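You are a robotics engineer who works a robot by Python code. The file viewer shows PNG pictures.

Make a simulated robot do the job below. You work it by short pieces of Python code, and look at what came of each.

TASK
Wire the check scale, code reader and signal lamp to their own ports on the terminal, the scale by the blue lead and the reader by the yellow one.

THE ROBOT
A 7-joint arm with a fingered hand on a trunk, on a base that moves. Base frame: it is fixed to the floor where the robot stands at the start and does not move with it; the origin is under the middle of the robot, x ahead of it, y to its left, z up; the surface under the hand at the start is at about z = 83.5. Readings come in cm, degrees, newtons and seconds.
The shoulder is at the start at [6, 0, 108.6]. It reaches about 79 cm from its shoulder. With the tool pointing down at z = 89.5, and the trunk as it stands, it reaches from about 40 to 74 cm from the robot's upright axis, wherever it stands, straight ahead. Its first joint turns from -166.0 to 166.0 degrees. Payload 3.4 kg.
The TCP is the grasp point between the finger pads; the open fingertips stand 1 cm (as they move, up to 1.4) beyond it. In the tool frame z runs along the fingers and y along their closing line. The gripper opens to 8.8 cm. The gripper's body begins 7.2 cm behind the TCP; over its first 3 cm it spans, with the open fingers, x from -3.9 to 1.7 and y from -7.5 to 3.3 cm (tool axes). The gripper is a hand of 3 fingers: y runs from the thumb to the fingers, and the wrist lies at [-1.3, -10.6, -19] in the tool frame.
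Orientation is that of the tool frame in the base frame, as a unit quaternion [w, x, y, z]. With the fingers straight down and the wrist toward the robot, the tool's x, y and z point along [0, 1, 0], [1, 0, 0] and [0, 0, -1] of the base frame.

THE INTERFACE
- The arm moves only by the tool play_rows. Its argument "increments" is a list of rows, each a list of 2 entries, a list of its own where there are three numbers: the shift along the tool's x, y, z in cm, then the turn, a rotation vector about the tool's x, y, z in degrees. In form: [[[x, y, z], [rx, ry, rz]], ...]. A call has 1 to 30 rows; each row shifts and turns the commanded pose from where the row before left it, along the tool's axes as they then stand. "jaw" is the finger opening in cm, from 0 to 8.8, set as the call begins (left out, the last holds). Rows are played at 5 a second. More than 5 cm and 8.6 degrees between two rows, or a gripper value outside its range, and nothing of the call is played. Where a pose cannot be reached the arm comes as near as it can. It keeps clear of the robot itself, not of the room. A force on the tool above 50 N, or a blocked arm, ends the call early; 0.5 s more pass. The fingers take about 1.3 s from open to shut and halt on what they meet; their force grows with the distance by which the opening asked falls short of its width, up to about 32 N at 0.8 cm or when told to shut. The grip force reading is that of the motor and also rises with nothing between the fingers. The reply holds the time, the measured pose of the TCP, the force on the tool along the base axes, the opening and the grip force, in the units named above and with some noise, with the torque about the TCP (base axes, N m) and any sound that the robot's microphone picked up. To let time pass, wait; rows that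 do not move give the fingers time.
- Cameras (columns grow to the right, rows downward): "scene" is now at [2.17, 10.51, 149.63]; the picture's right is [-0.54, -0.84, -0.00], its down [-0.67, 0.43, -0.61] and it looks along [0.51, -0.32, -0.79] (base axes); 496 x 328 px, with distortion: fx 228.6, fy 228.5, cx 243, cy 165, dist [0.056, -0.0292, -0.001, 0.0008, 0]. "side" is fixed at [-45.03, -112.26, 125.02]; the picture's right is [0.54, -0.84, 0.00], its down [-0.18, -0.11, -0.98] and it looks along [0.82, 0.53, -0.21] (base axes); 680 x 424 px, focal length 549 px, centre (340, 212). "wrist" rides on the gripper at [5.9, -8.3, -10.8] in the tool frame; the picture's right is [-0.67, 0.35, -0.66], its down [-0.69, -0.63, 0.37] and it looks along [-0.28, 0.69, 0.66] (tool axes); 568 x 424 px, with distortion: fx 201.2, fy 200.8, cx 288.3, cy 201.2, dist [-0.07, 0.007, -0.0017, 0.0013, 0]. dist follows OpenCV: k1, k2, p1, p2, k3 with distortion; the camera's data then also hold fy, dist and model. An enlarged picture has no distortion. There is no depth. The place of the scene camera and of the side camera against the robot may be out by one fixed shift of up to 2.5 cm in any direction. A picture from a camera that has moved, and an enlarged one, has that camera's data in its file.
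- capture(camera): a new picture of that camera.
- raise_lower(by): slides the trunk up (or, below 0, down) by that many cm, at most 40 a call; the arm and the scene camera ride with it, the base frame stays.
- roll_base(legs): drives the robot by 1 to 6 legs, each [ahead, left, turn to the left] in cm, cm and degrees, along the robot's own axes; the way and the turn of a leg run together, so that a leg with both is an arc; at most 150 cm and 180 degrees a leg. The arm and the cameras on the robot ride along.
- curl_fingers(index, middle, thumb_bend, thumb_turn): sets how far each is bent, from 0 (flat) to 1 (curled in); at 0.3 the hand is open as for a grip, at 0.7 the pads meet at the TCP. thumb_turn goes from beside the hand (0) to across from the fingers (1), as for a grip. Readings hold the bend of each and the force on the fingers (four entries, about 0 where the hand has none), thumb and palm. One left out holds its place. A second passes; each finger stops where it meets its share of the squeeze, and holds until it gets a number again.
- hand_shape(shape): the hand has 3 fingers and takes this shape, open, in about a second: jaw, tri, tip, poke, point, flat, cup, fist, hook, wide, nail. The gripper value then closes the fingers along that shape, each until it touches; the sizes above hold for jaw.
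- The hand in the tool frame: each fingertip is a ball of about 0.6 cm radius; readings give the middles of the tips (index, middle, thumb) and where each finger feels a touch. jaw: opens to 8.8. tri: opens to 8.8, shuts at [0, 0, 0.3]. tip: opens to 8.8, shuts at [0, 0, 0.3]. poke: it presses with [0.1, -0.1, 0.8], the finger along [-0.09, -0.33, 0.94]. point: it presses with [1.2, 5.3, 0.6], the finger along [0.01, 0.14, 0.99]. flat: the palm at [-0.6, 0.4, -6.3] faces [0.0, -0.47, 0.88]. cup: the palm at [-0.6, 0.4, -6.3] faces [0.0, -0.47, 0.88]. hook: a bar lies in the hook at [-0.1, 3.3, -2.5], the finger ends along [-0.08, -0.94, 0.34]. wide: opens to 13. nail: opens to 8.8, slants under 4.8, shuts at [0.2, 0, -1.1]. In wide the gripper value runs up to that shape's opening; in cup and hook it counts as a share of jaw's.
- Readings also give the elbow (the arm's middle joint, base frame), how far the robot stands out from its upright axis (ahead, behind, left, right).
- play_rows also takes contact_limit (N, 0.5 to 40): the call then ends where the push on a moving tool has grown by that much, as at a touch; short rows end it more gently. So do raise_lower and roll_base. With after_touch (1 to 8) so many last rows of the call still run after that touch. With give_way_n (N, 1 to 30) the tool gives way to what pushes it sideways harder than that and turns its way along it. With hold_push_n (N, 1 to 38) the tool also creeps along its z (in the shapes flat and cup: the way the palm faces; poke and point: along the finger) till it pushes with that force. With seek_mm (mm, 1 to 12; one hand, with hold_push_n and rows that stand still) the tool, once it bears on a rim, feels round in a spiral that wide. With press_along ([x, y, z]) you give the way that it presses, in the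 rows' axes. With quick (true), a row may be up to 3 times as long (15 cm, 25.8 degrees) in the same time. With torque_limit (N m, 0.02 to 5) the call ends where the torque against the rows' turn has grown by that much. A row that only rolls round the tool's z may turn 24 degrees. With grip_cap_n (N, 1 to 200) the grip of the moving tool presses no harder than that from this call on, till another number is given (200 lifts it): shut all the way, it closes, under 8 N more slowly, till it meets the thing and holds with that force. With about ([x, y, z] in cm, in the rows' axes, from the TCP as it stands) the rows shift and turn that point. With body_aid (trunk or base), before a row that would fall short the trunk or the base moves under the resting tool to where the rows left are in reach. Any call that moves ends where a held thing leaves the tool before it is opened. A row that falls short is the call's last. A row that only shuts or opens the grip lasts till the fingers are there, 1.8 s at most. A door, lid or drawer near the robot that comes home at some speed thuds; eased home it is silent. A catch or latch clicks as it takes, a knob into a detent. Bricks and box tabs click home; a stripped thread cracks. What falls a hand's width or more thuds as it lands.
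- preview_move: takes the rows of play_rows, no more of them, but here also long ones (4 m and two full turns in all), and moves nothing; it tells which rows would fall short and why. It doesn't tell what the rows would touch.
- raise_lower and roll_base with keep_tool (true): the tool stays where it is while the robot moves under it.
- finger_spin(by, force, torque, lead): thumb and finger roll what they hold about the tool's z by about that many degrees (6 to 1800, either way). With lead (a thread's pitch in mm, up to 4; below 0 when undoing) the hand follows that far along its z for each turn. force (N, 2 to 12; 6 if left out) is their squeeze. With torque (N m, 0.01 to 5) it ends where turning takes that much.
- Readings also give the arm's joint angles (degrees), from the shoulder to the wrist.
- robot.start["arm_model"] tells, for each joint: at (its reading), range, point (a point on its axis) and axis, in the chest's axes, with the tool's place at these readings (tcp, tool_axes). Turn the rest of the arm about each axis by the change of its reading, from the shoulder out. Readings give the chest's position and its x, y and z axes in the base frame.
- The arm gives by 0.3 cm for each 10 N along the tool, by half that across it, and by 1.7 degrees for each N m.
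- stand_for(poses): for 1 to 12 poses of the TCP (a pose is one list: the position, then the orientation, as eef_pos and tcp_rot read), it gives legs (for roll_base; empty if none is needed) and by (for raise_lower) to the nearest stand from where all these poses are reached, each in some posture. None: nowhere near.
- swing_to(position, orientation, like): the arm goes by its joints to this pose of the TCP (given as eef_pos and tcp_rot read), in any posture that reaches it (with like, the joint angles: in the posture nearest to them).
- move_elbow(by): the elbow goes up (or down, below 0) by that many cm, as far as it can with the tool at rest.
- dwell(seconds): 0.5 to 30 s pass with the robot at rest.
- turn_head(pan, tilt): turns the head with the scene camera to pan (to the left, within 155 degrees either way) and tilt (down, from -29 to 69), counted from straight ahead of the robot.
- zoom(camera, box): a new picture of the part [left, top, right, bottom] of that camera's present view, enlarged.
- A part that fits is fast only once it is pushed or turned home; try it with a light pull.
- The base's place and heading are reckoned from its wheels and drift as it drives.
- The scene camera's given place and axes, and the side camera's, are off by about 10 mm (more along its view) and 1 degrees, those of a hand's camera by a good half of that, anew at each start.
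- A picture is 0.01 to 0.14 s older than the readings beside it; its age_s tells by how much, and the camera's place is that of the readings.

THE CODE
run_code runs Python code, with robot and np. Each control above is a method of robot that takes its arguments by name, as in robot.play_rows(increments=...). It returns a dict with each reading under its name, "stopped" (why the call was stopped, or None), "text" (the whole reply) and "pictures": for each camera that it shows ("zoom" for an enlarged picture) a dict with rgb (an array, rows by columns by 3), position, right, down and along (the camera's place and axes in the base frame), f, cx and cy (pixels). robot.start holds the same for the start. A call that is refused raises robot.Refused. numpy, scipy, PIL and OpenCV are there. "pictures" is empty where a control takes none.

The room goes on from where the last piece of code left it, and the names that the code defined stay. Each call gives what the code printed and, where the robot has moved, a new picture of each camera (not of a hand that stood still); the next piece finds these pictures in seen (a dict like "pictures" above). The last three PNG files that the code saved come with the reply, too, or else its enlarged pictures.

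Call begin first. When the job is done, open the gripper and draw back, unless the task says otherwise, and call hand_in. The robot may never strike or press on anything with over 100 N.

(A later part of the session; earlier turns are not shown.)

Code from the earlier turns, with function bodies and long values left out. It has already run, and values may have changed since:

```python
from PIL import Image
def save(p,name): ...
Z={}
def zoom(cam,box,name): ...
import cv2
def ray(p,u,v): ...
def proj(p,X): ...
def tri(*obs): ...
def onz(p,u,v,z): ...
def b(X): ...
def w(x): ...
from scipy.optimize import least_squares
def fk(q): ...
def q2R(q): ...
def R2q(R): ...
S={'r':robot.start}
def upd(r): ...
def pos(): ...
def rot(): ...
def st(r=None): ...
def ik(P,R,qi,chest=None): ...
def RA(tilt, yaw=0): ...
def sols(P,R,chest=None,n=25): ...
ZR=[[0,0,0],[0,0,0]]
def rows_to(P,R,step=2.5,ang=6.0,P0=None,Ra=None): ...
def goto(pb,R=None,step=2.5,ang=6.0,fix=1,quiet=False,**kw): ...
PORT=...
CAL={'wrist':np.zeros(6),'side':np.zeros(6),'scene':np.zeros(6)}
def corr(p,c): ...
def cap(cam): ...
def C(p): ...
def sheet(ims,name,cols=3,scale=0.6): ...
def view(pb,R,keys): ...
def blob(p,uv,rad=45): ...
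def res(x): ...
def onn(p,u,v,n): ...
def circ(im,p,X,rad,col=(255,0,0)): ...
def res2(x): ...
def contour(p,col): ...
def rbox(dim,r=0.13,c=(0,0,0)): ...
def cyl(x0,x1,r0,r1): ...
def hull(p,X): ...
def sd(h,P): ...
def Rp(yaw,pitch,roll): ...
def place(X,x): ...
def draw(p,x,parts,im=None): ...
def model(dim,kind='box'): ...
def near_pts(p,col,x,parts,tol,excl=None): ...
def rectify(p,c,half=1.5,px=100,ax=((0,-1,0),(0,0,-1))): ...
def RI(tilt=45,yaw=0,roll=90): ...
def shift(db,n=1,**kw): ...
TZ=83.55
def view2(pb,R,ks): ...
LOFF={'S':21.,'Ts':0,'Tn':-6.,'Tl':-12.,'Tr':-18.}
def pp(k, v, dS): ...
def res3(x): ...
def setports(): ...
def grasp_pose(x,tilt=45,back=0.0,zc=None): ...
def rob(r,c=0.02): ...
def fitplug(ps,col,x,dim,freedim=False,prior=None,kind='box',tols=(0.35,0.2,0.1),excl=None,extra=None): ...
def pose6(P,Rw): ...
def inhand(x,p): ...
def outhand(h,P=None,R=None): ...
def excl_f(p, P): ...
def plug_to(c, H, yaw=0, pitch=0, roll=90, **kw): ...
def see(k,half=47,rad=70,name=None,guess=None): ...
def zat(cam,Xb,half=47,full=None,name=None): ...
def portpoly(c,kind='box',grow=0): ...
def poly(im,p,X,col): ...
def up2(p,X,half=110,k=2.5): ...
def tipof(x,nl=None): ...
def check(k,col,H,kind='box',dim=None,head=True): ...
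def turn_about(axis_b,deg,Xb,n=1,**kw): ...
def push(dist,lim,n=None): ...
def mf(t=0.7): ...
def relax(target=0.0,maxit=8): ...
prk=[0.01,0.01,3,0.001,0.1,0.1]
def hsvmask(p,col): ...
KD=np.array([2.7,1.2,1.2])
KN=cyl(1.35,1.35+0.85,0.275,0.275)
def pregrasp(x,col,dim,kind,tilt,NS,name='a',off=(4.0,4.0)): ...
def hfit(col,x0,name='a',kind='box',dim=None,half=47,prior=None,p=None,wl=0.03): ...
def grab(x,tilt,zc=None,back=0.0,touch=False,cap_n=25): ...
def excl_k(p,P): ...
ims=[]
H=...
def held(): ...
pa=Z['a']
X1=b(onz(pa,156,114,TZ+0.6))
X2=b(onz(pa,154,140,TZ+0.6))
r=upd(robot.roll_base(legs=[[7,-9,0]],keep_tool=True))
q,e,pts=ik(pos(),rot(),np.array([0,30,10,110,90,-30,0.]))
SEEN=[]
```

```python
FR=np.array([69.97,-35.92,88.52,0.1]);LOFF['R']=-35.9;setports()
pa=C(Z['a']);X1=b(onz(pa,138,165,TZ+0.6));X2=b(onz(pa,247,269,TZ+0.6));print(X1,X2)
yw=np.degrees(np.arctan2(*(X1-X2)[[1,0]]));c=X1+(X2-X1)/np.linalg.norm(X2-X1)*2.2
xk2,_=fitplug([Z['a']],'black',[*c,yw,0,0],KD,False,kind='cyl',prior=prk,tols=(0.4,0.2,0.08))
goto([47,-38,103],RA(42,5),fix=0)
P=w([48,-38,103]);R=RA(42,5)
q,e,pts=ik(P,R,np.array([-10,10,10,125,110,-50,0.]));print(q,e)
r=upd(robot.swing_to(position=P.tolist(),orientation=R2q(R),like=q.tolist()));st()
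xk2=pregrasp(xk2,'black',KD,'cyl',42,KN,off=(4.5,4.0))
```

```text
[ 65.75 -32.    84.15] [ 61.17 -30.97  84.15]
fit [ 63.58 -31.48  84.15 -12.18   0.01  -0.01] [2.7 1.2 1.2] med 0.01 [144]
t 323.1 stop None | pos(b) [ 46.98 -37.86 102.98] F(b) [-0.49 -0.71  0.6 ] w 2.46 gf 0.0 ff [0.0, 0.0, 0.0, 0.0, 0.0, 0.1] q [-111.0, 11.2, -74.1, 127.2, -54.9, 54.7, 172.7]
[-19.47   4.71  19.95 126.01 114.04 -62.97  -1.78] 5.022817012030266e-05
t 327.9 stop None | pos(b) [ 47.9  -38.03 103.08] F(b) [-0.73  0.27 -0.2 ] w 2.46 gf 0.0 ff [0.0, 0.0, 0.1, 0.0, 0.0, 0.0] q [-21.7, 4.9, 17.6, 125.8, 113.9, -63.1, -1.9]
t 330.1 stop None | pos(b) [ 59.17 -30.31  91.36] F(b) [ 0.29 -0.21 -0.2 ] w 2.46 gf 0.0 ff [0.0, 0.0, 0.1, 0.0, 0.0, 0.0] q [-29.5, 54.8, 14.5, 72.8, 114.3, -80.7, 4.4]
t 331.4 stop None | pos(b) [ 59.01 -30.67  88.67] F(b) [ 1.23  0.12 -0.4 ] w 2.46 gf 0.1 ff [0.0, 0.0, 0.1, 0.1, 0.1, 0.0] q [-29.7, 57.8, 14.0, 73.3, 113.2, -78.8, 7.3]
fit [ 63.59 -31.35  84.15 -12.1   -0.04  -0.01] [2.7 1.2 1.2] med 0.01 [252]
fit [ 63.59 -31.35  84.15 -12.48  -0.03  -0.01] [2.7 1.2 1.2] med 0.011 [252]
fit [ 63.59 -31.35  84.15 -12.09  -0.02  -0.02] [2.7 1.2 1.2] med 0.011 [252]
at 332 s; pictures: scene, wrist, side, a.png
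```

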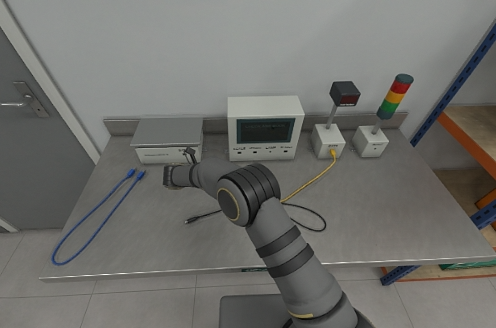

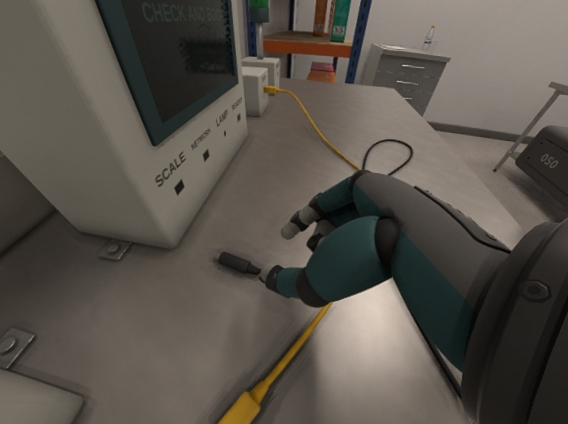

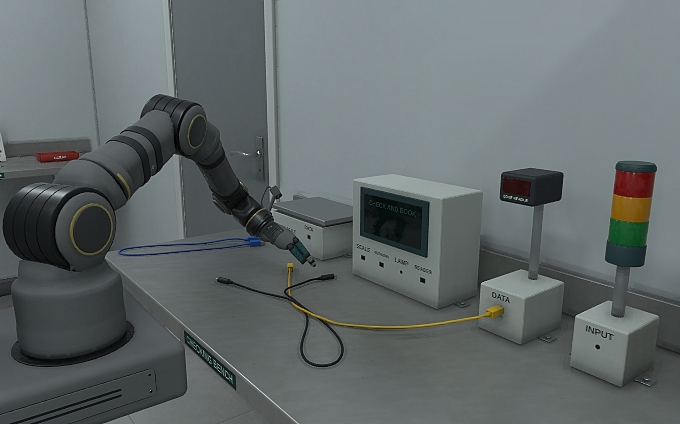

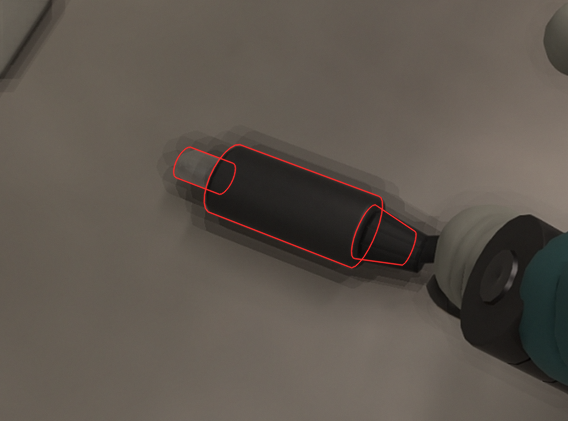

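```python
grab(xk2,42,touch=True,cap_n=8)
r=shift([0,0,0.8],3);upd(robot.dwell(seconds=0.5));st()
BOX=[226,214,320,284]
def wz(): return robot.zoom(camera='wrist',box=BOX)['pictures']['zoom']['rgb']
def watch(n=4,dt=5,name='a.png'):
    ims=[wz()]
    for i in range(n):
        upd(robot.dwell(seconds=dt));r=S['r'];print(r['t'],r['width'],r['gripper_force'],r['finger forces'],r['fingertips'][0],r['fingertips'][2]);ims.append(wz())
        if not held(): break
    g0,g1=ims[0].mean(2),ims[-1].mean(2)
    sheet([ims[0],ims[-1],np.clip(np.dstack([g0,g1,g1])*1.8,0,255).astype(np.uint8)],name,3,0.85)
watch()
```

```text
t 333.7 stop None | pos(b) [ 63.4  -31.09  86.29] F(b) [-0.02  0.95 -0.4 ] w 2.46 gf 0.0 ff [0.1, 0.0, 0.1, 0.1, 0.0, 0.0] q [-28.6, 68.4, 12.7, 57.9, 111.5, -77.8, 1.2]
t 335.3 stop None | pos(b) [ 63.36 -31.47  84.58] F(b) [-0.1   0.28  0.  ] w 2.46 gf 0.0 ff [0.1, 0.0, 0.1, 0.0, 0.0, 0.0] q [-28.7, 71.0, 12.5, 56.3, 111.2, -77.4, 2.2]
t 336.8 stop stopped in row 5: the force on the tool changed by as much as was asked; the commanded pose now lies on the row's line, as far along as the tool got | pos(b) [ 63.33 -31.48  84.55] F(b) [-0.57  0.11  1.  ] w 2.1 gf 0.1 ff [0.0, 0.1, 0.0, 0.0, 1.0, 0.0] q [-28.6, 71.1, 12.7, 56.0, 111.4, -77.6, 1.6]
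[None, None, [-0.45, -2.02, 0.99]] [[0.05, 1.77, 0.46], [-0.85, -0.29, -4.06], [0.02, -1.95, 0.24]]
t 339.8 stop None | pos(b) [ 63.47 -31.49  84.53] F(b) [-0.91 -0.12  0.1 ] w 0.81 gf 3.7 ff [3.6, 0.0, 0.0, 0.0, 4.4, 0.0] q [-28.5, 71.3, 12.7, 55.7, 111.4, -77.6, 1.5]
[[0.07, 0.93, 0.35], [-0.65, -0.22, -4.57], [0.02, -1.11, 0.3]] [[-0.03, 0.52, 0.41], None, [-0.05, -0.77, 0.54]]
t 341.2 stop None | pos(b) [ 63.4  -31.47  85.19] F(b) [0.63 0.02 0.2 ] w 0.68 gf 3.8 ff [3.4, 0.1, 0.0, 0.1, 3.3, 0.1] q [-28.4, 70.3, 12.9, 56.2, 111.5, -78.0, 1.1]
346.2 0.62 3.7 [3.4, 0.1, 0.0, 0.0, 3.4, 0.1] [-0.09, 0.9, 0.34] [0.11, -1.08, 0.18]
351.2 0.62 3.4 [3.4, 0.0, 0.0, 0.0, 3.6, 0.0] [-0.09, 0.9, 0.34] [0.11, -1.08, 0.18]
356.2 0.62 3.6 [3.4, 0.0, 0.0, 0.0, 3.5, 0.0] [-0.09, 0.9, 0.34] [0.11, -1.08, 0.18]
361.2 0.62 3.1 [3.4, 0.1, 0.0, 0.0, 3.5, 0.0] [-0.09, 0.9, 0.34] [0.11, -1.08, 0.18]
at 361 s; pictures: scene, wrist, side, a.png
```

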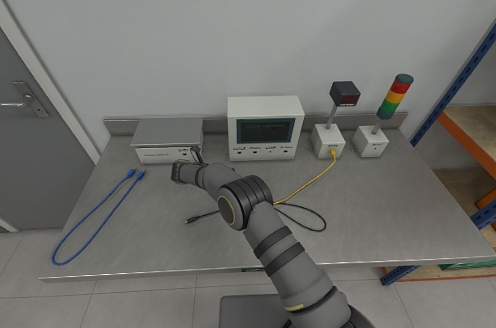

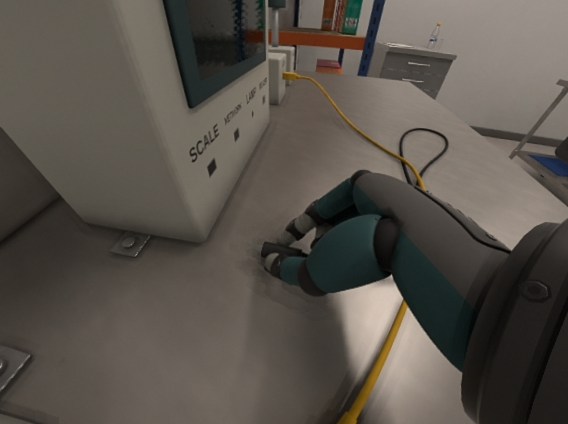

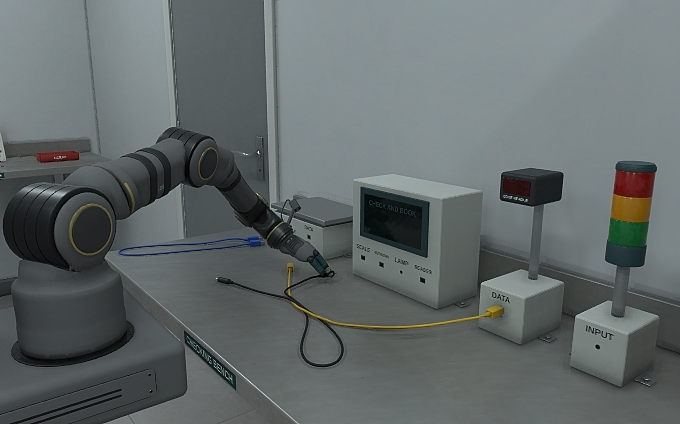

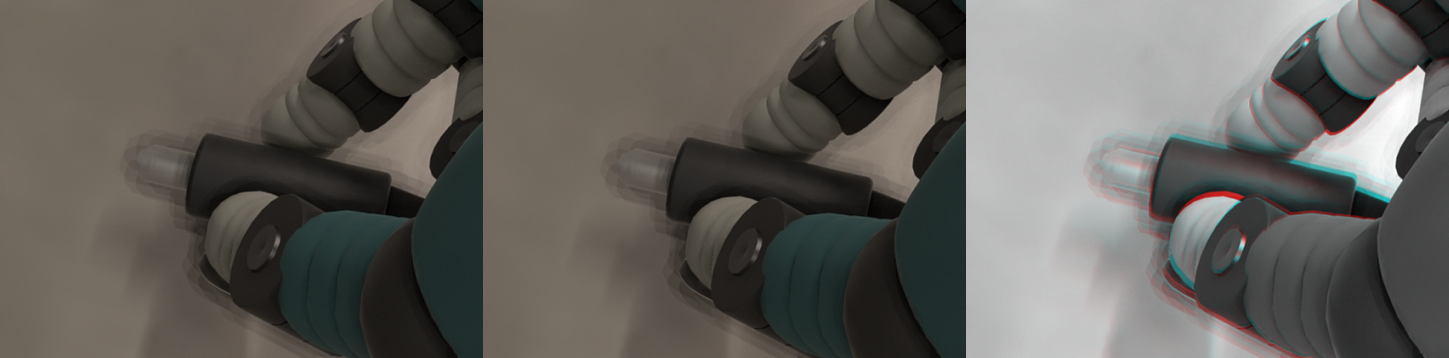

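```python
def kfit(x0,name='a'):
    p=zat('wrist',b(pos()+rot()@[0.6,0,0.8]),half=47)
    p['tips']=[[0.05,0.86,0.33],[-0.7,-0.2,-4.5],[0.05,-1.08,0.27]]
    return hfit('black',x0,name=name,kind='cyl',p=p,wl=0.02)
x,H,p=kfit(np.r_[b(pos()+rot()@[0.1,-0.1,0.4]),xk2[3],0,0])
for pb,R in [([63,-38,86],RA(42,-20)),([63,-46,86],RA(42,-25)),([63.5,-52,86],RA(42,-25))]:
    goto(pb,R,step=1.2,ang=4,fix=0)
    if not held(): break
x,H,p=kfit(outhand(H),'b')
zat('side',b(pos()),half=60,name='c')
```

```text
fit [ 63.51 -31.37  84.94 -10.98  -7.5    1.23] [2.7 1.2 1.2] med 0.009 [196]
pinch in plug frame [ 0.16 -0.02  0.13] tip line [ 0. -1. -0.] tilt in hand 49.4
t 362.8 stop None | pos(b) [ 62.94 -38.09  86.03] F(b) [-0.13  0.06 -0.7 ] w 0.62 gf 3.4 ff [3.3, 0.0, 0.0, 0.1, 3.5, 0.0] q [-22.4, 65.2, 12.0, 64.3, 113.0, -77.8, 5.0]
t 364.7 stop None | pos(b) [ 63.26 -45.9   85.83] F(b) [-0.28 -0.1  -0.2 ] w 0.63 gf 3.0 ff [3.2, 0.0, 0.0, 0.1, 3.5, 0.1] q [-14.9, 61.1, 9.8, 72.4, 112.1, -72.6, 7.2]
t 367.0 stop None | pos(b) [ 63.29 -52.04  86.07] F(b) [ 0.08 -0.5   0.4 ] w 0.63 gf 3.8 ff [3.3, 0.0, 0.1, 0.1, 3.5, 0.2] q [-9.0, 57.6, 7.8, 78.3, 109.7, -66.8, 6.3]
fit [ 63.36 -51.77  85.97 -24.01 -22.73   1.19] [2.7 1.2 1.2] med 0.021 [216]
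pinch in plug frame [ 0.19  0.01 -0.1 ] tip line [ 0.01 -1.    0.  ] tilt in hand 64.5
at 367 s; pictures: scene, wrist, side, a.png, b.png, c.png
```

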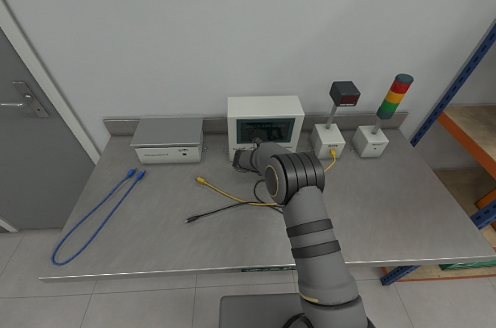

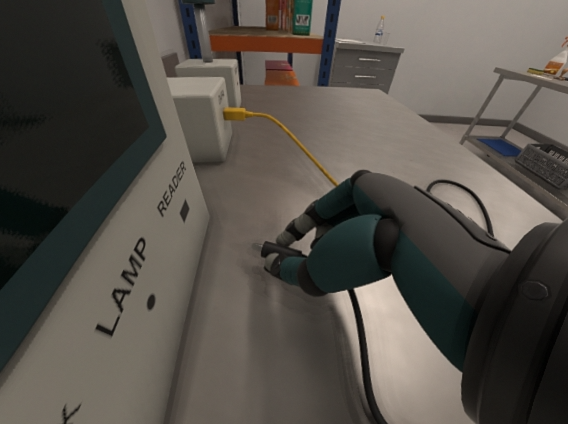

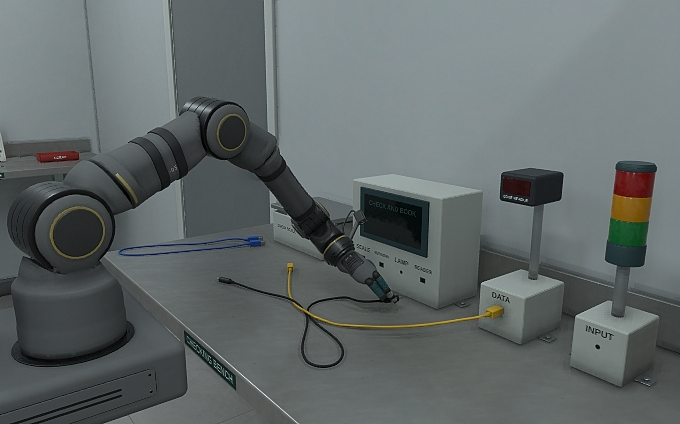

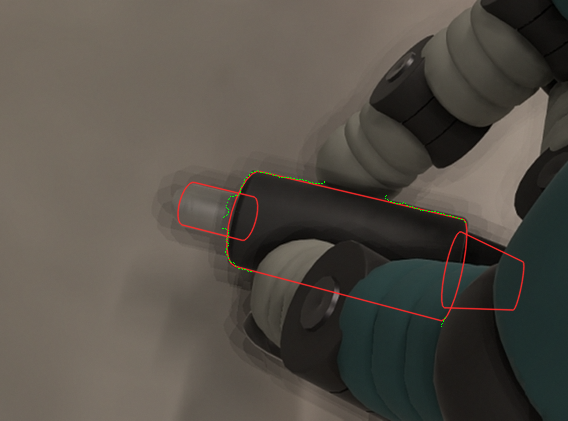

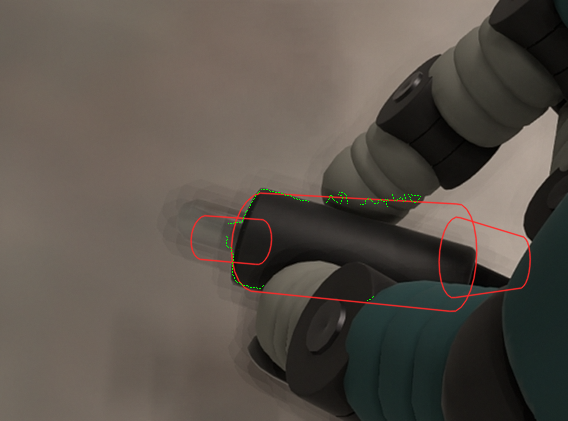

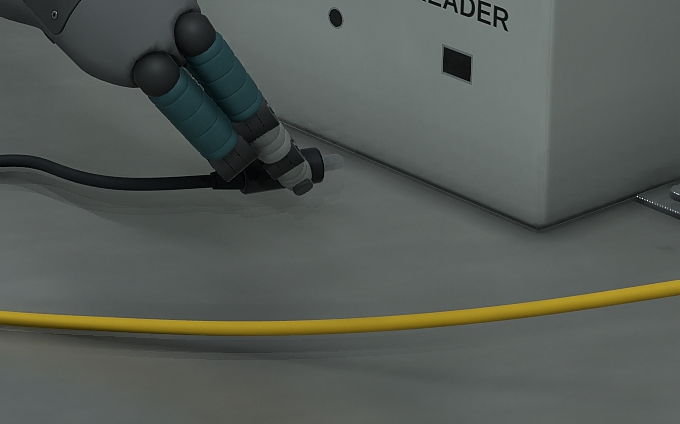

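```python
Hk=(np.array([0.0,-0.1,0.35]),rot().T@Rp(-25,0,0))
goto([63,-49,87],RA(44,-8),step=1.0,ang=4,fix=0)
goto([65,-47.95,88.75],RA(44,0),step=1.0,ang=4,fix=0);held()
upd(robot.dwell(seconds=0.5))
# side camera: calibrate on the visible ports
so=[];fs=cap('side')
for k,uv in dict(Tr=(423,280),Tl=(402,272),L=(597,347),S=(309,237)).items():
    ps=robot.zoom(camera='side',box=[uv[0]-32,uv[1]-20,uv[0]+32,uv[1]+20])['pictures']['zoom'];bb=blob(ps,(340,212),60)
    if bb: so.append((k,ps,bb[1]));print(k,bb[1],proj(ps,w(PORT[k])))
def rs(c): return np.r_[np.concatenate([(proj(corr(ps,c),w(PORT[k]))[0]-uv)/ps['f']*120*(0.2 if k=='L' else 1) for k,ps,uv in so]),c[:3]*0.03,c[3:]*0.05]
ss=least_squares(rs,np.zeros(6));print(ss.x,ss.fun);CAL['side']=ss.x
pw=zat('wrist',b(pos())+[1.2,0,0],half=50,name='a')
ps=zat('side',b(pos())+[1.5,0,0],half=32,name='b')
robot.turn_head(pan=-3,tilt=45)
ph=zat('scene',b(pos())+[1.5,0,0],half=35,name='c')
```

```text
t 368.5 stop None | pos(b) [ 63.02 -48.98  86.97] F(b) [-0.27 -0.73 -0.3 ] w 0.63 gf 3.5 ff [3.1, 0.0, 0.0, 0.0, 3.5, 0.0] q [-11.2, 49.1, 6.2, 94.1, 96.3, -54.7, 12.0]
t 369.7 stop None | pos(b) [ 65.08 -47.89  88.81] F(b) [ 0.82  0.08 -0.4 ] w 0.63 gf 3.7 ff [3.2, 0.0, 0.0, 0.0, 3.3, 0.0] q [-10.3, 46.5, 5.8, 94.6, 91.3, -49.1, 8.4]
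Tr [336.42 215.47] [[463.73 309.76]]
Tl [331.43 213.46] [[446.54 305.32]]
L [346.87 210.83] [[586.17 331.6 ]]
[ 1.42  0.37 -2.45 -0.59  0.19 -0.41] [ 0.01  0.   -0.02 -0.    0.01 -0.    0.04  0.01 -0.07 -0.03  0.01 -0.02]
at 371 s; pictures: scene, wrist, side, a.png, b.png, c.png
```

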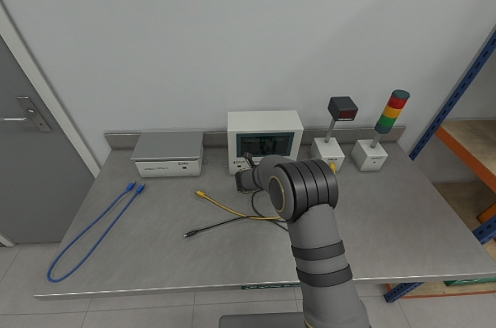

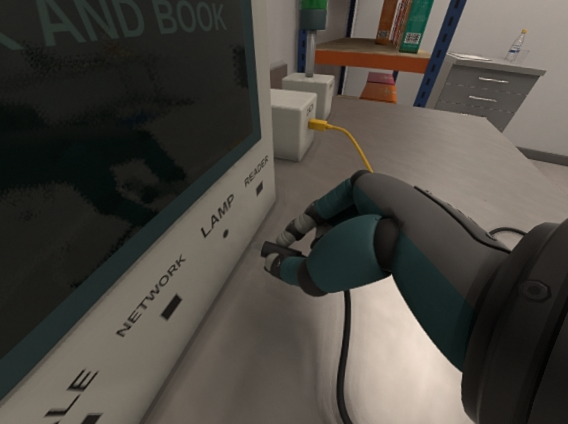

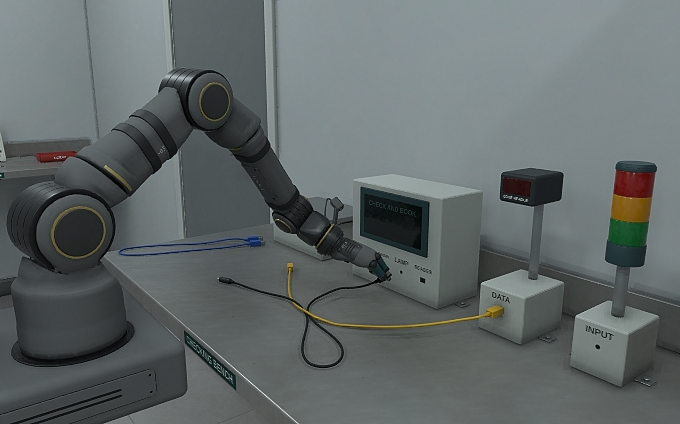

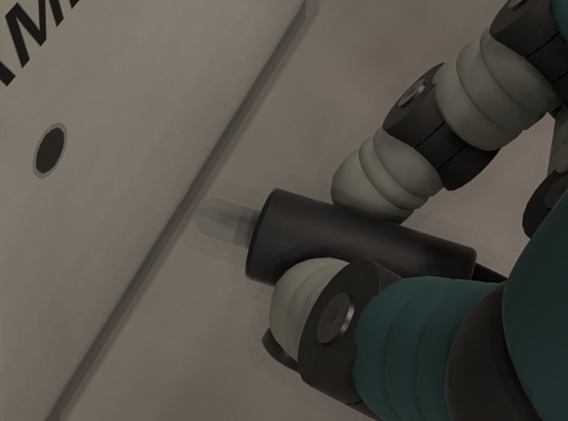

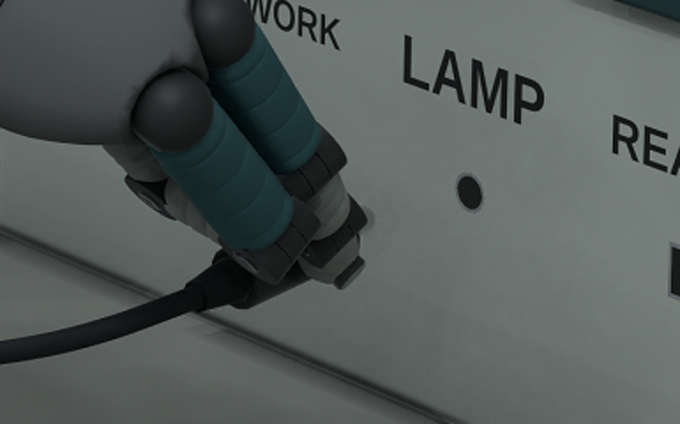

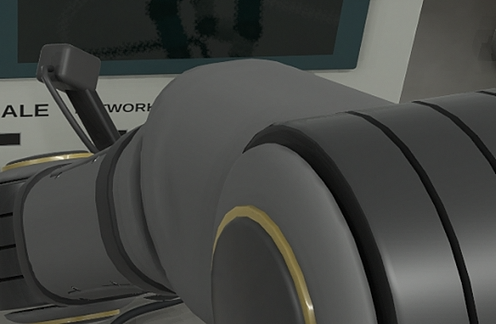

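```python
def axis2(pa,la,pb_,lb):
    na=np.cross(ray(C(pa),*la[0])[1],ray(C(pa),*la[1])[1]);nb=np.cross(ray(C(pb_),*lb[0])[1],ray(C(pb_),*lb[1])[1])
    d=b(np.cross(na,nb));d/=np.linalg.norm(d);d*=np.sign(d[0])
    return np.degrees(np.arctan2(d[1],d[0])),np.degrees(np.arcsin(d[2]))
def t2v(pa,a,pb_,c):
    X,e=tri((C(pa),*a),(C(pb_),*c));return b(X),e
print('port',t2v(pw,(50,150),ps,(470,192)));T,e=t2v(pw,(195,213),ps,(375,216));print('tip',T,e)
print('axis',axis2(pw,[(274,189),(476,251)],ps,[(375,216),(190,298)]),axis2(pw,[(195,213),(465,296)],ps,[(375,216),(190,298)]))
def efit(ps,x,dim=KD,kind='cyl',occl=None,iters=(0.25,0.15,0.08),extra=None):
    x=np.array(x,float);x0=x.copy();body=model(dim,kind)[0]
    for tol in iters:
        data=[]
        for p in ps:
            pc=C(p);sc=((w(x[:3])-pc['position'])@pc['along'])/p['f'];h=hull(pc,place(body,x))
            e=np.roll(h,-1,0)-h;ln=np.linalg.norm(e,axis=1);cum=np.r_[0,np.cumsum(ln)];s_=np.arange(0,cum[-1],3.)
            i=np.searchsorted(cum,s_,'right')-1;P=h[i]+e[i]*((s_-cum[i])/ln[i])[:,None];n=np.c_[e[i,1],-e[i,0]]/ln[i,None]
            n*=np.sign(((P-h.mean(0))*n).sum(1))[:,None]
            k=(sd(hull(pc,place(model(dim,kind)[1],x)),P)*sc>0.1)&(sd(hull(pc,place(KN,x)),P)*sc>0.0)
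            if occl: k&=~occl(p,P)
            P,n=P[k],n[k];g=np.log(cv2.GaussianBlur(p['rgb'].astype(np.float32).mean(2),(0,0),0.9)+15)
            t=np.arange(-tol/sc,tol/sc,0.5);Q=(P[:,None]+t[None,:,None]*n[:,None]).astype(np.float32)
            v=cv2.remap(g,Q[...,0],Q[...,1],cv2.INTER_LINEAR);dv=np.gradient(v,axis=1);j=dv.argmax(1);ok=dv.max(1)>0.02
            data.append((pc,(P+t[j][:,None]*n)[ok],sc))
        def f(v): return np.concatenate([rob(sd(hull(pc,place(body,v)),P)*sc,tol/5) for pc,P,sc in data if len(P)]+[(v-x0)*[0.01,0.01,0.01,0.001,0.001,0.1]]+([extra(v)] if extra else []))
        s=least_squares(f,x,x_scale=[1,1,1,20,20,20]);x=s.x
    return x,data
pw['tips']=[[0.05,0.86,0.33],[-0.7,-0.2,-4.5],[0.05,-1.08,0.27]]
ex=lambda v:np.r_[1.0*(tipof(v,2.2)-T)]
d=b(Rp(0,10,0)[:,0])
x,data=efit([pw],np.r_[T-2.2*d,0,10,0],occl=excl_f,extra=ex);print(x,tipof(x,2.2))
im=draw(pw,x,model(KD,'cyl')+[KN])
for u,v in data[0][1].astype(int): im[v,u]=(0,255,0)
sheet([im,draw(ps,x,model(KD,'cyl')+[KN])],'a.png',2,1)
H=inhand(x,pw);print(H[0],np.degrees(np.arctan2(H[1][2,0],H[1][0,0])))
```

```text
port (array([ 69.99, -47.87,  88.45]), [0.09, 0.09])
tip [ 67.63 -47.7   88.4 ] [0.12, 0.12]
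axis (np.float64(3.980635913916183), np.float64(5.2484005905528255)) (np.float64(4.240721074087516), np.float64(5.0884685598817745))
[ 65.47 -48.06  87.8   10.37  14.85  -0.  ] [ 67.56 -47.68  88.36]
[-0.37  0.25  0.95] 29.124683083218443
at 371 s; pictures: a.png
```

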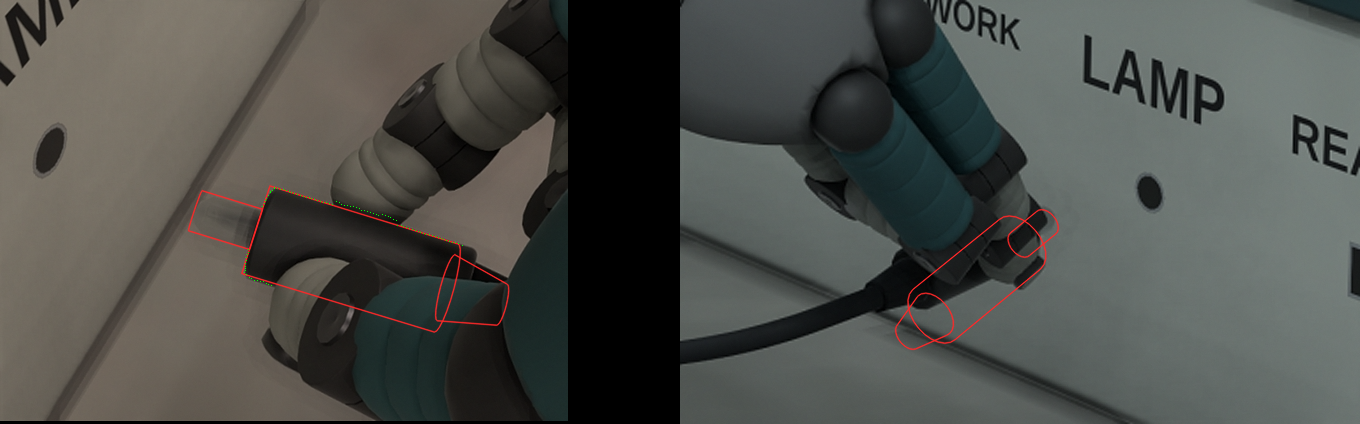

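```python
PORT['Tl']=np.array([69.99,-47.87,88.45])
a=np.array([0,4.5,-4.0]);turn_about(a/np.linalg.norm(a),np.linalg.norm(a),T,2)
shift([1.95,-0.17,0.05],4,contact_limit=2.5);upd(robot.dwell(seconds=0.5));st()
def look(k,off=-0.8):
    global pw,ps
    pw=up2(zat('wrist',PORT[k]+[off,0,0],half=47),w(PORT[k]+[off,0,0]),150,2);pw['cam']='wrist'
    ps=zat('side',PORT[k]+[off-0.7,0,0],half=32);ps=up2(ps,w(PORT[k]+[off-0.7,0,0]),150,2)
    for nm,p in(('a',pw),('b',ps)): Image.fromarray(np.clip(p['rgb']*1.6,0,255).astype(np.uint8)).save(nm+'.png')
look('Tl')
```

```text
t 373.9 stop None | pos(b) [ 66.97 -47.77  88.9 ] F(b) [ 0.03 -0.09 -0.3 ] w 0.63 gf 3.3 ff [3.1, 0.0, 0.0, 0.0, 3.2, 0.0] q [-8.4, 51.4, 9.1, 82.3, 102.2, -54.5, -5.8]
at 374 s; pictures: scene, wrist, side, a.png, b.png
```

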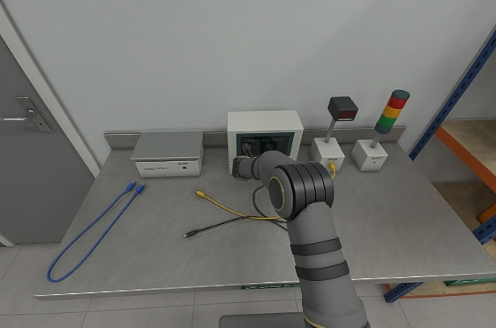

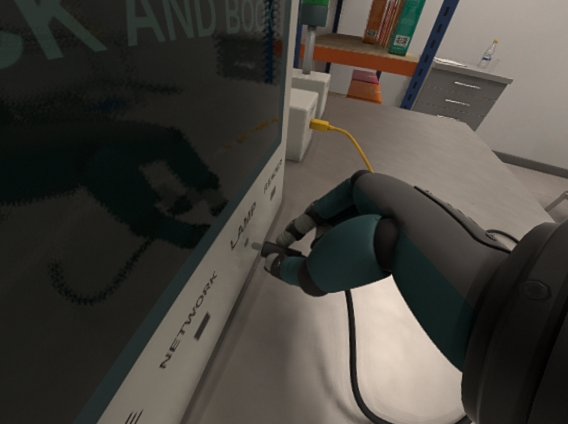

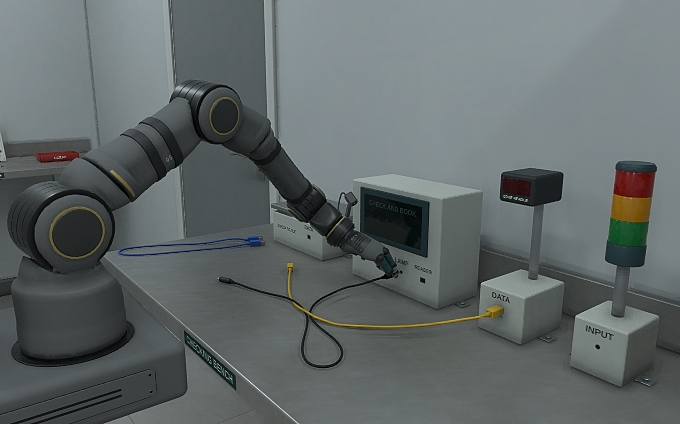

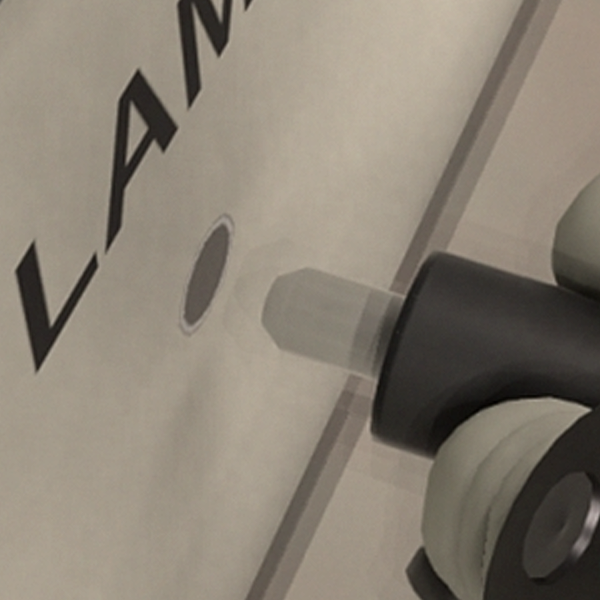

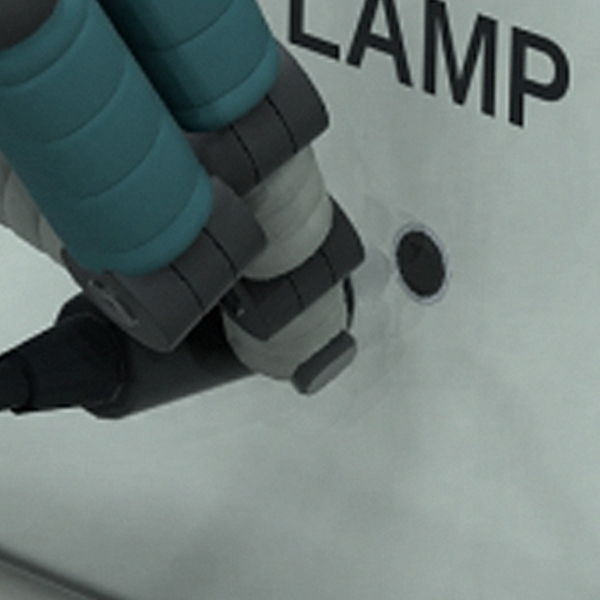

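```python
Pp,e=t2v(pw,(206,274),ps,(421,263));T,e2=t2v(pw,(270,299),ps,(382,272));print(Pp,e,T,e2,Pp-T)
print(axis2(pw,[(440,252),(600,300)],ps,[(382,272),(15,382)]))
dlt=Pp-T
shift([0,dlt[1],dlt[2]]) 
r=push(dlt[0]+0.5,3.5)
upd(robot.dwell(seconds=0.5));st();look('Tl')
```

```text
[ 69.91 -47.91  88.48] [0.11, 0.11] [ 69.44 -47.87  88.48] [0.1, 0.1] [ 0.46 -0.04 -0.  ]
(np.float64(0.6279252089835439), np.float64(0.9311505934943671))
t 376.5 stop stopped in row 10: the held thing left the tool; the commanded pose is now the measured one | pos(b) [ 67.48 -47.96  89.  ] F(b) [-0.59 -0.43  0.  ] w 0.0 gf 4.1 ff [0.1, 0.0, 0.1, 0.1, 0.0, 0.1] q [-8.1, 52.4, 9.2, 80.5, 102.4, -54.5, -6.9]
    []
t 377.0 stop None | pos(b) [ 67.48 -47.96  89.01] F(b) [-0.47 -0.17  0.6 ] w 0.0 gf 7.9 ff [0.0, 0.1, 0.0, 0.0, 0.0, 0.0] q [-8.1, 52.4, 9.2, 80.5, 102.4, -54.6, -6.9]
at 377 s; pictures: scene, wrist, side, a.png, b.png
```

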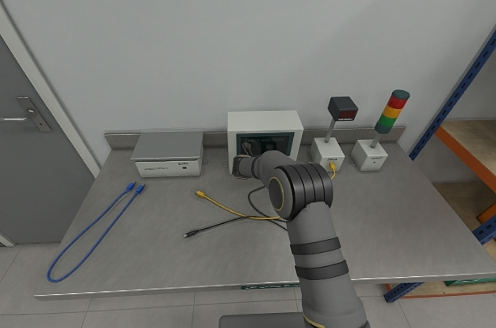

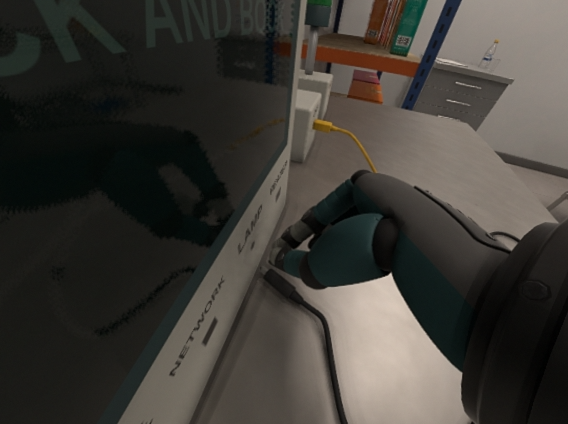

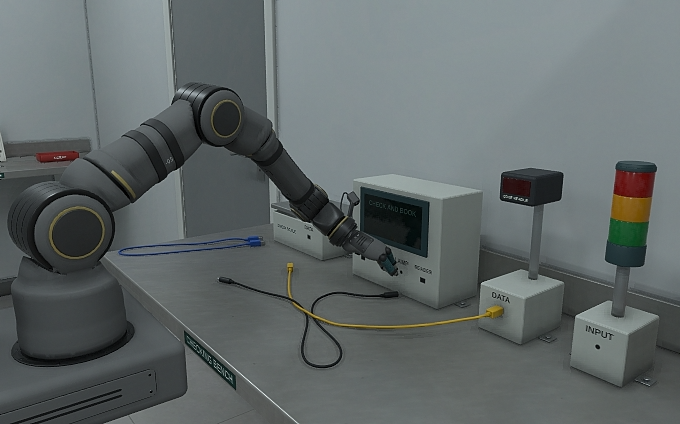

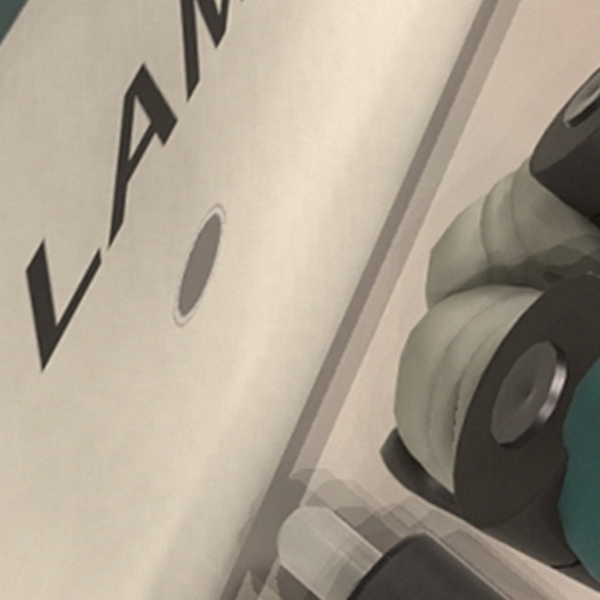

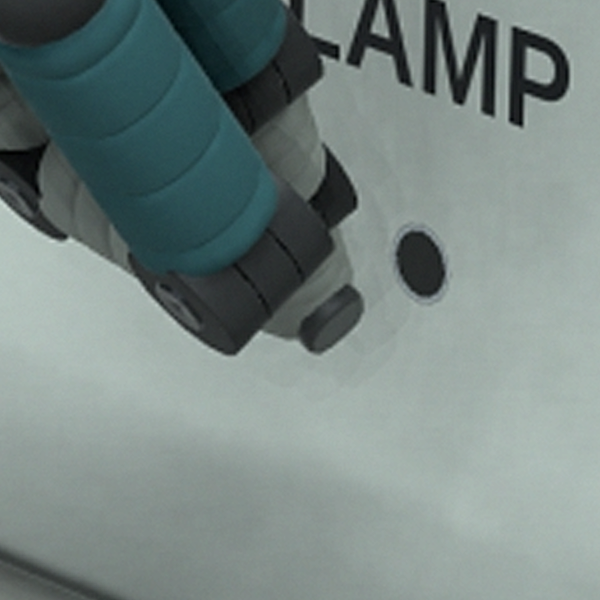

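```python
shift([-4,0,1],4)
upd(robot.play_rows(increments=[ZR]*3,jaw=2.4,grip_cap_n=8))
goto([60,-48,89],RA(57,0),fix=0);upd(robot.dwell(seconds=0.5))
p=zat('wrist',[66.5,-48,84.1],half=55,name='a')
ps=zat('side',[66.5,-48,84.1],half=40,name='b')
```

```text
t 381.9 stop None | pos(b) [ 59.9  -47.92  88.87] F(b) [ 0.93 -0.52 -0.2 ] w 2.49 gf 0.0 ff [0.1, 0.0, 0.0, 0.0, 0.0, 0.0] q [-15.7, 42.3, 2.2, 113.2, 71.6, -55.1, 42.2]
at 382 s; pictures: scene, wrist, side, a.png, b.png
```

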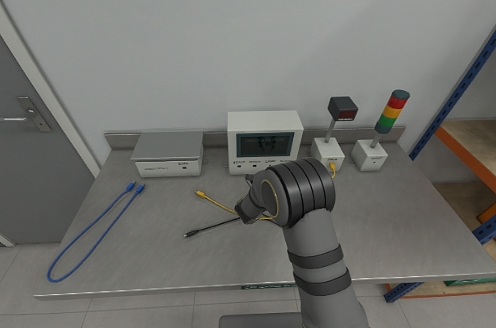

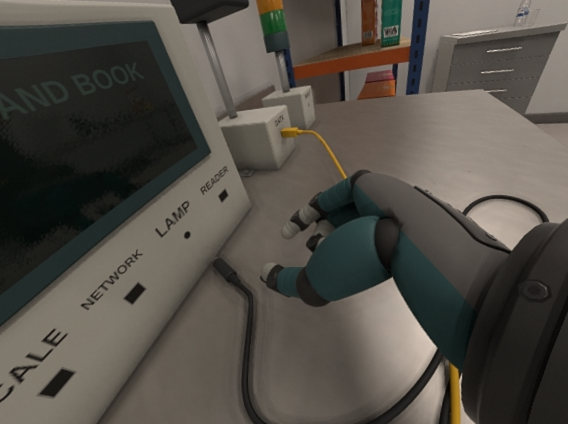

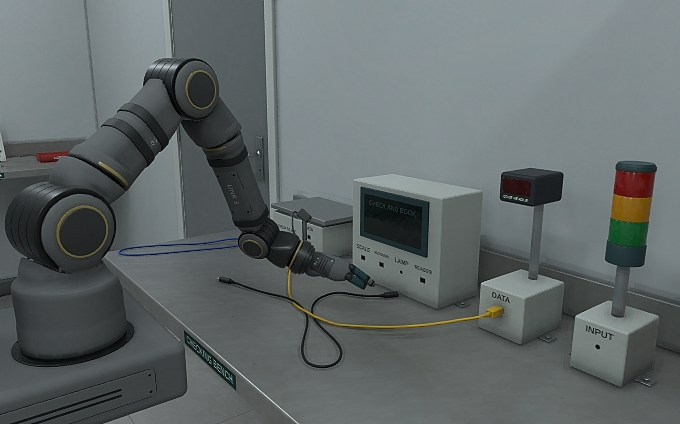

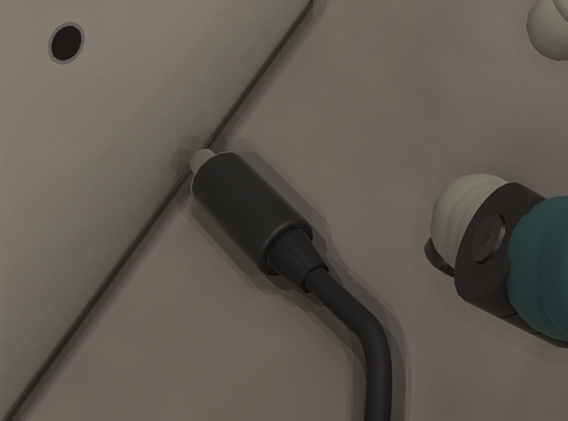

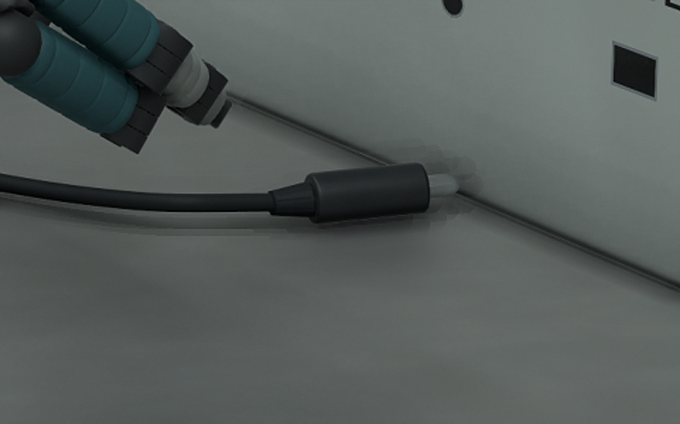

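```python
pa=C(Z['a']);X1=b(onz(pa,196,153,TZ+0.6));X2=b(onz(pa,316,280,TZ+0.6));print(X1,X2)
yw=np.degrees(np.arctan2(*(X1-X2)[[1,0]]));c=X1+(X2-X1)/np.linalg.norm(X2-X1)*2.2
xk2,_=fitplug([Z['a']],'black',[*c,yw,0,0],KD,False,kind='cyl',prior=prk,tols=(0.3,0.15,0.08))
Image.fromarray(draw(Z['a'],xk2,model(KD,'cyl')+[KN])).save('c.png')
g,R=grasp_pose(xk2,57,0.1)
goto(g+[-0.5,0,1.8],R,step=1.5,fix=0)
goto(g+[0,0,0.2],R,step=0.4,contact_limit=2.5,fix=0)
r=shift([0,0,-0.8],10,contact_limit=3.5);st();print(r.get('touch'),r['fingertips'])
print([b(pos()+rot()@f) for f in np.array(r['fingertips'])])
zat('wrist',xk2[:3],name='a');zat('side',xk2[:3],half=32,name='b')
```

```text
[ 69.49 -48.51  84.15] [ 65.04 -46.64  84.15]
fit [ 67.3  -47.6   84.15 -22.46   0.05  -0.01] [2.7 1.2 1.2] med 0.008 [172]
t 383.9 stop None | pos(b) [ 66.55 -47.37  86.24] F(b) [-0.44 -0.26  0.9 ] w 2.49 gf 0.2 ff [0.0, 0.1, 0.0, 0.0, 0.1, 0.0] q [-16.3, 66.8, 6.8, 68.8, 99.6, -71.6, 20.5]
t 385.4 stop None | pos(b) [ 67.08 -47.59  84.73] F(b) [-0.69  1.03  0.2 ] w 2.49 gf 0.1 ff [0.0, 0.0, 0.0, 0.0, 0.0, 0.0] q [-16.1, 70.1, 6.6, 65.7, 99.1, -71.2, 20.5]
t 387.7 stop stopped in row 9: the force on the tool changed by as much as was asked; the commanded pose now lies on the row's line, as far along as the tool got | pos(b) [ 67.01 -47.76  84.37] F(b) [-0.82 -0.08  2.9 ] w 2.17 gf 0.0 ff [0.7, 0.1, 0.1, 0.0, 2.3, 0.1] q [-16.2, 70.5, 6.4, 65.7, 98.8, -71.0, 21.2]
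[[-0.38, 1.99, 0.93], None, [-0.41, -1.95, 0.98]] [[-0.02, 1.78, 0.27], [-0.7, -0.3, -3.97], [0.08, -1.81, 0.39]]
[array([ 66.52, -49.48,  84.21]), array([ 63.69, -46.05,  85.93]), array([ 68.05, -46.23,  84.22])]
at 388 s; pictures: scene, wrist, side, c.png, a.png, b.png
```

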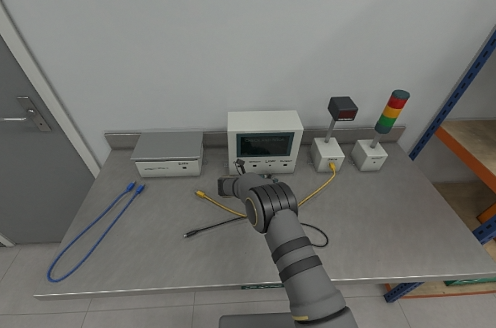

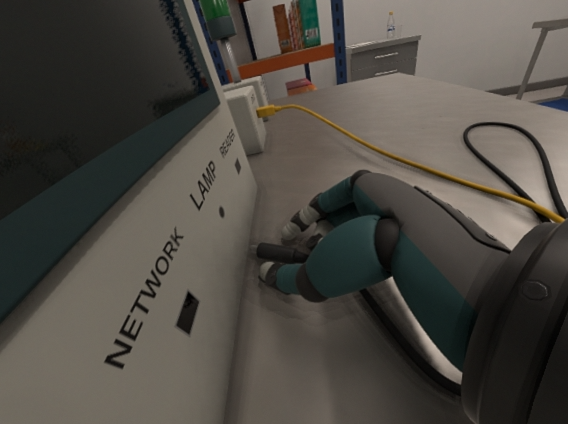

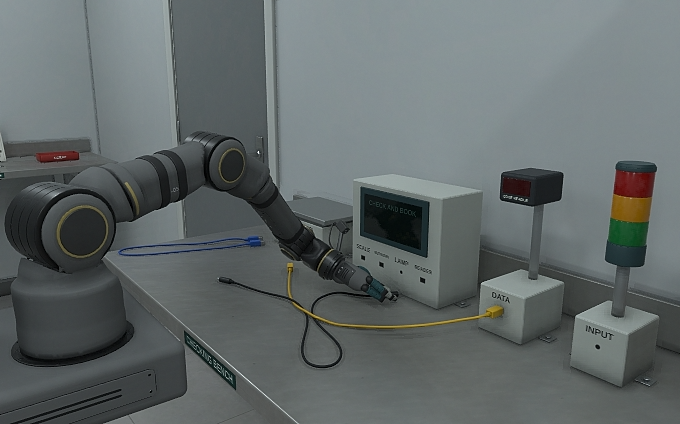

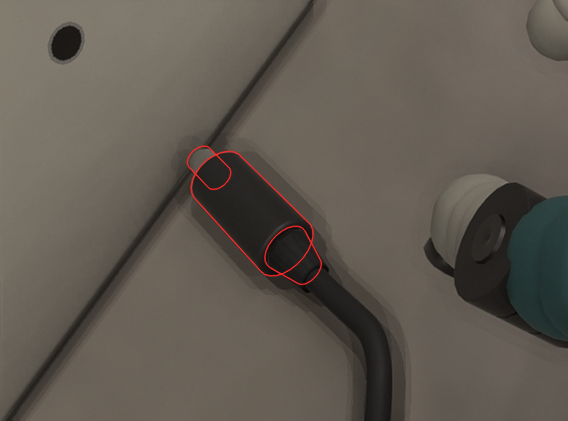

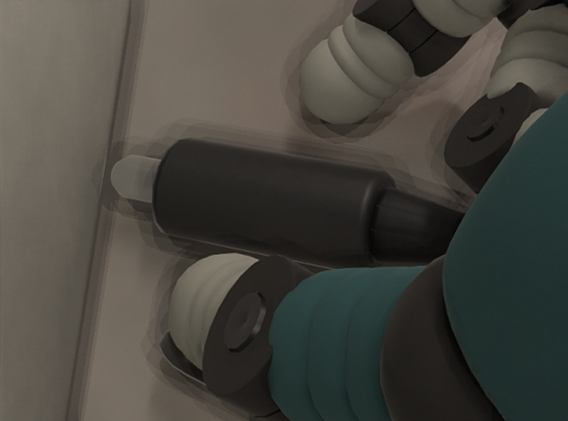

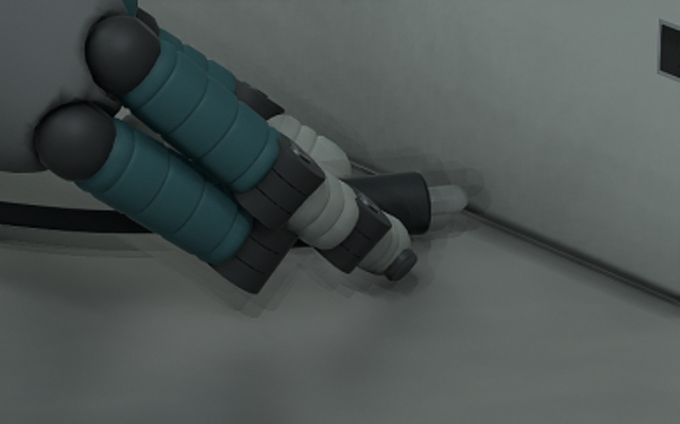

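```python
r=upd(robot.play_rows(increments=[ZR]*8,jaw=0,grip_cap_n=8));st();print(r['fingertips'],r.get('touch'))
P1=pos()+w([-0.6,0,1.0]);Rt=RA(55,-2)
rows=rows_to(P1,rot(),0.6)+rows_to(w([66.5,-47.9,88.8]),Rt,1.0,4.5,P0=P1,Ra=rot())+[ZR]
r=upd(robot.play_rows(increments=rows));st();held()
look('Tl',-1.6)
```

```text
t 389.5 stop None | pos(b) [ 67.13 -47.7   84.4 ] F(b) [-1.    1.02  1.9 ] w 0.81 gf 3.9 ff [3.2, 0.1, 0.0, 0.0, 4.0, 0.1] q [-16.0, 70.4, 6.6, 65.8, 98.9, -70.6, 21.2]
[[-0.01, 1.05, 0.38], [-0.75, -0.31, -4.5], [0.1, -0.98, 0.33]] [[0.01, 0.74, 0.33], None, [-0.12, -0.62, 0.51]]
t 391.5 stop None | pos(b) [ 66.49 -47.82  88.63] F(b) [ 0.1  -0.28 -0.7 ] w 0.95 gf 3.8 ff [3.3, 0.1, 0.0, 0.0, 3.1, 0.0] q [-13.4, 50.9, 3.2, 93.5, 81.5, -52.8, 26.1]
at 391 s; pictures: scene, wrist, side, a.png, b.png
```

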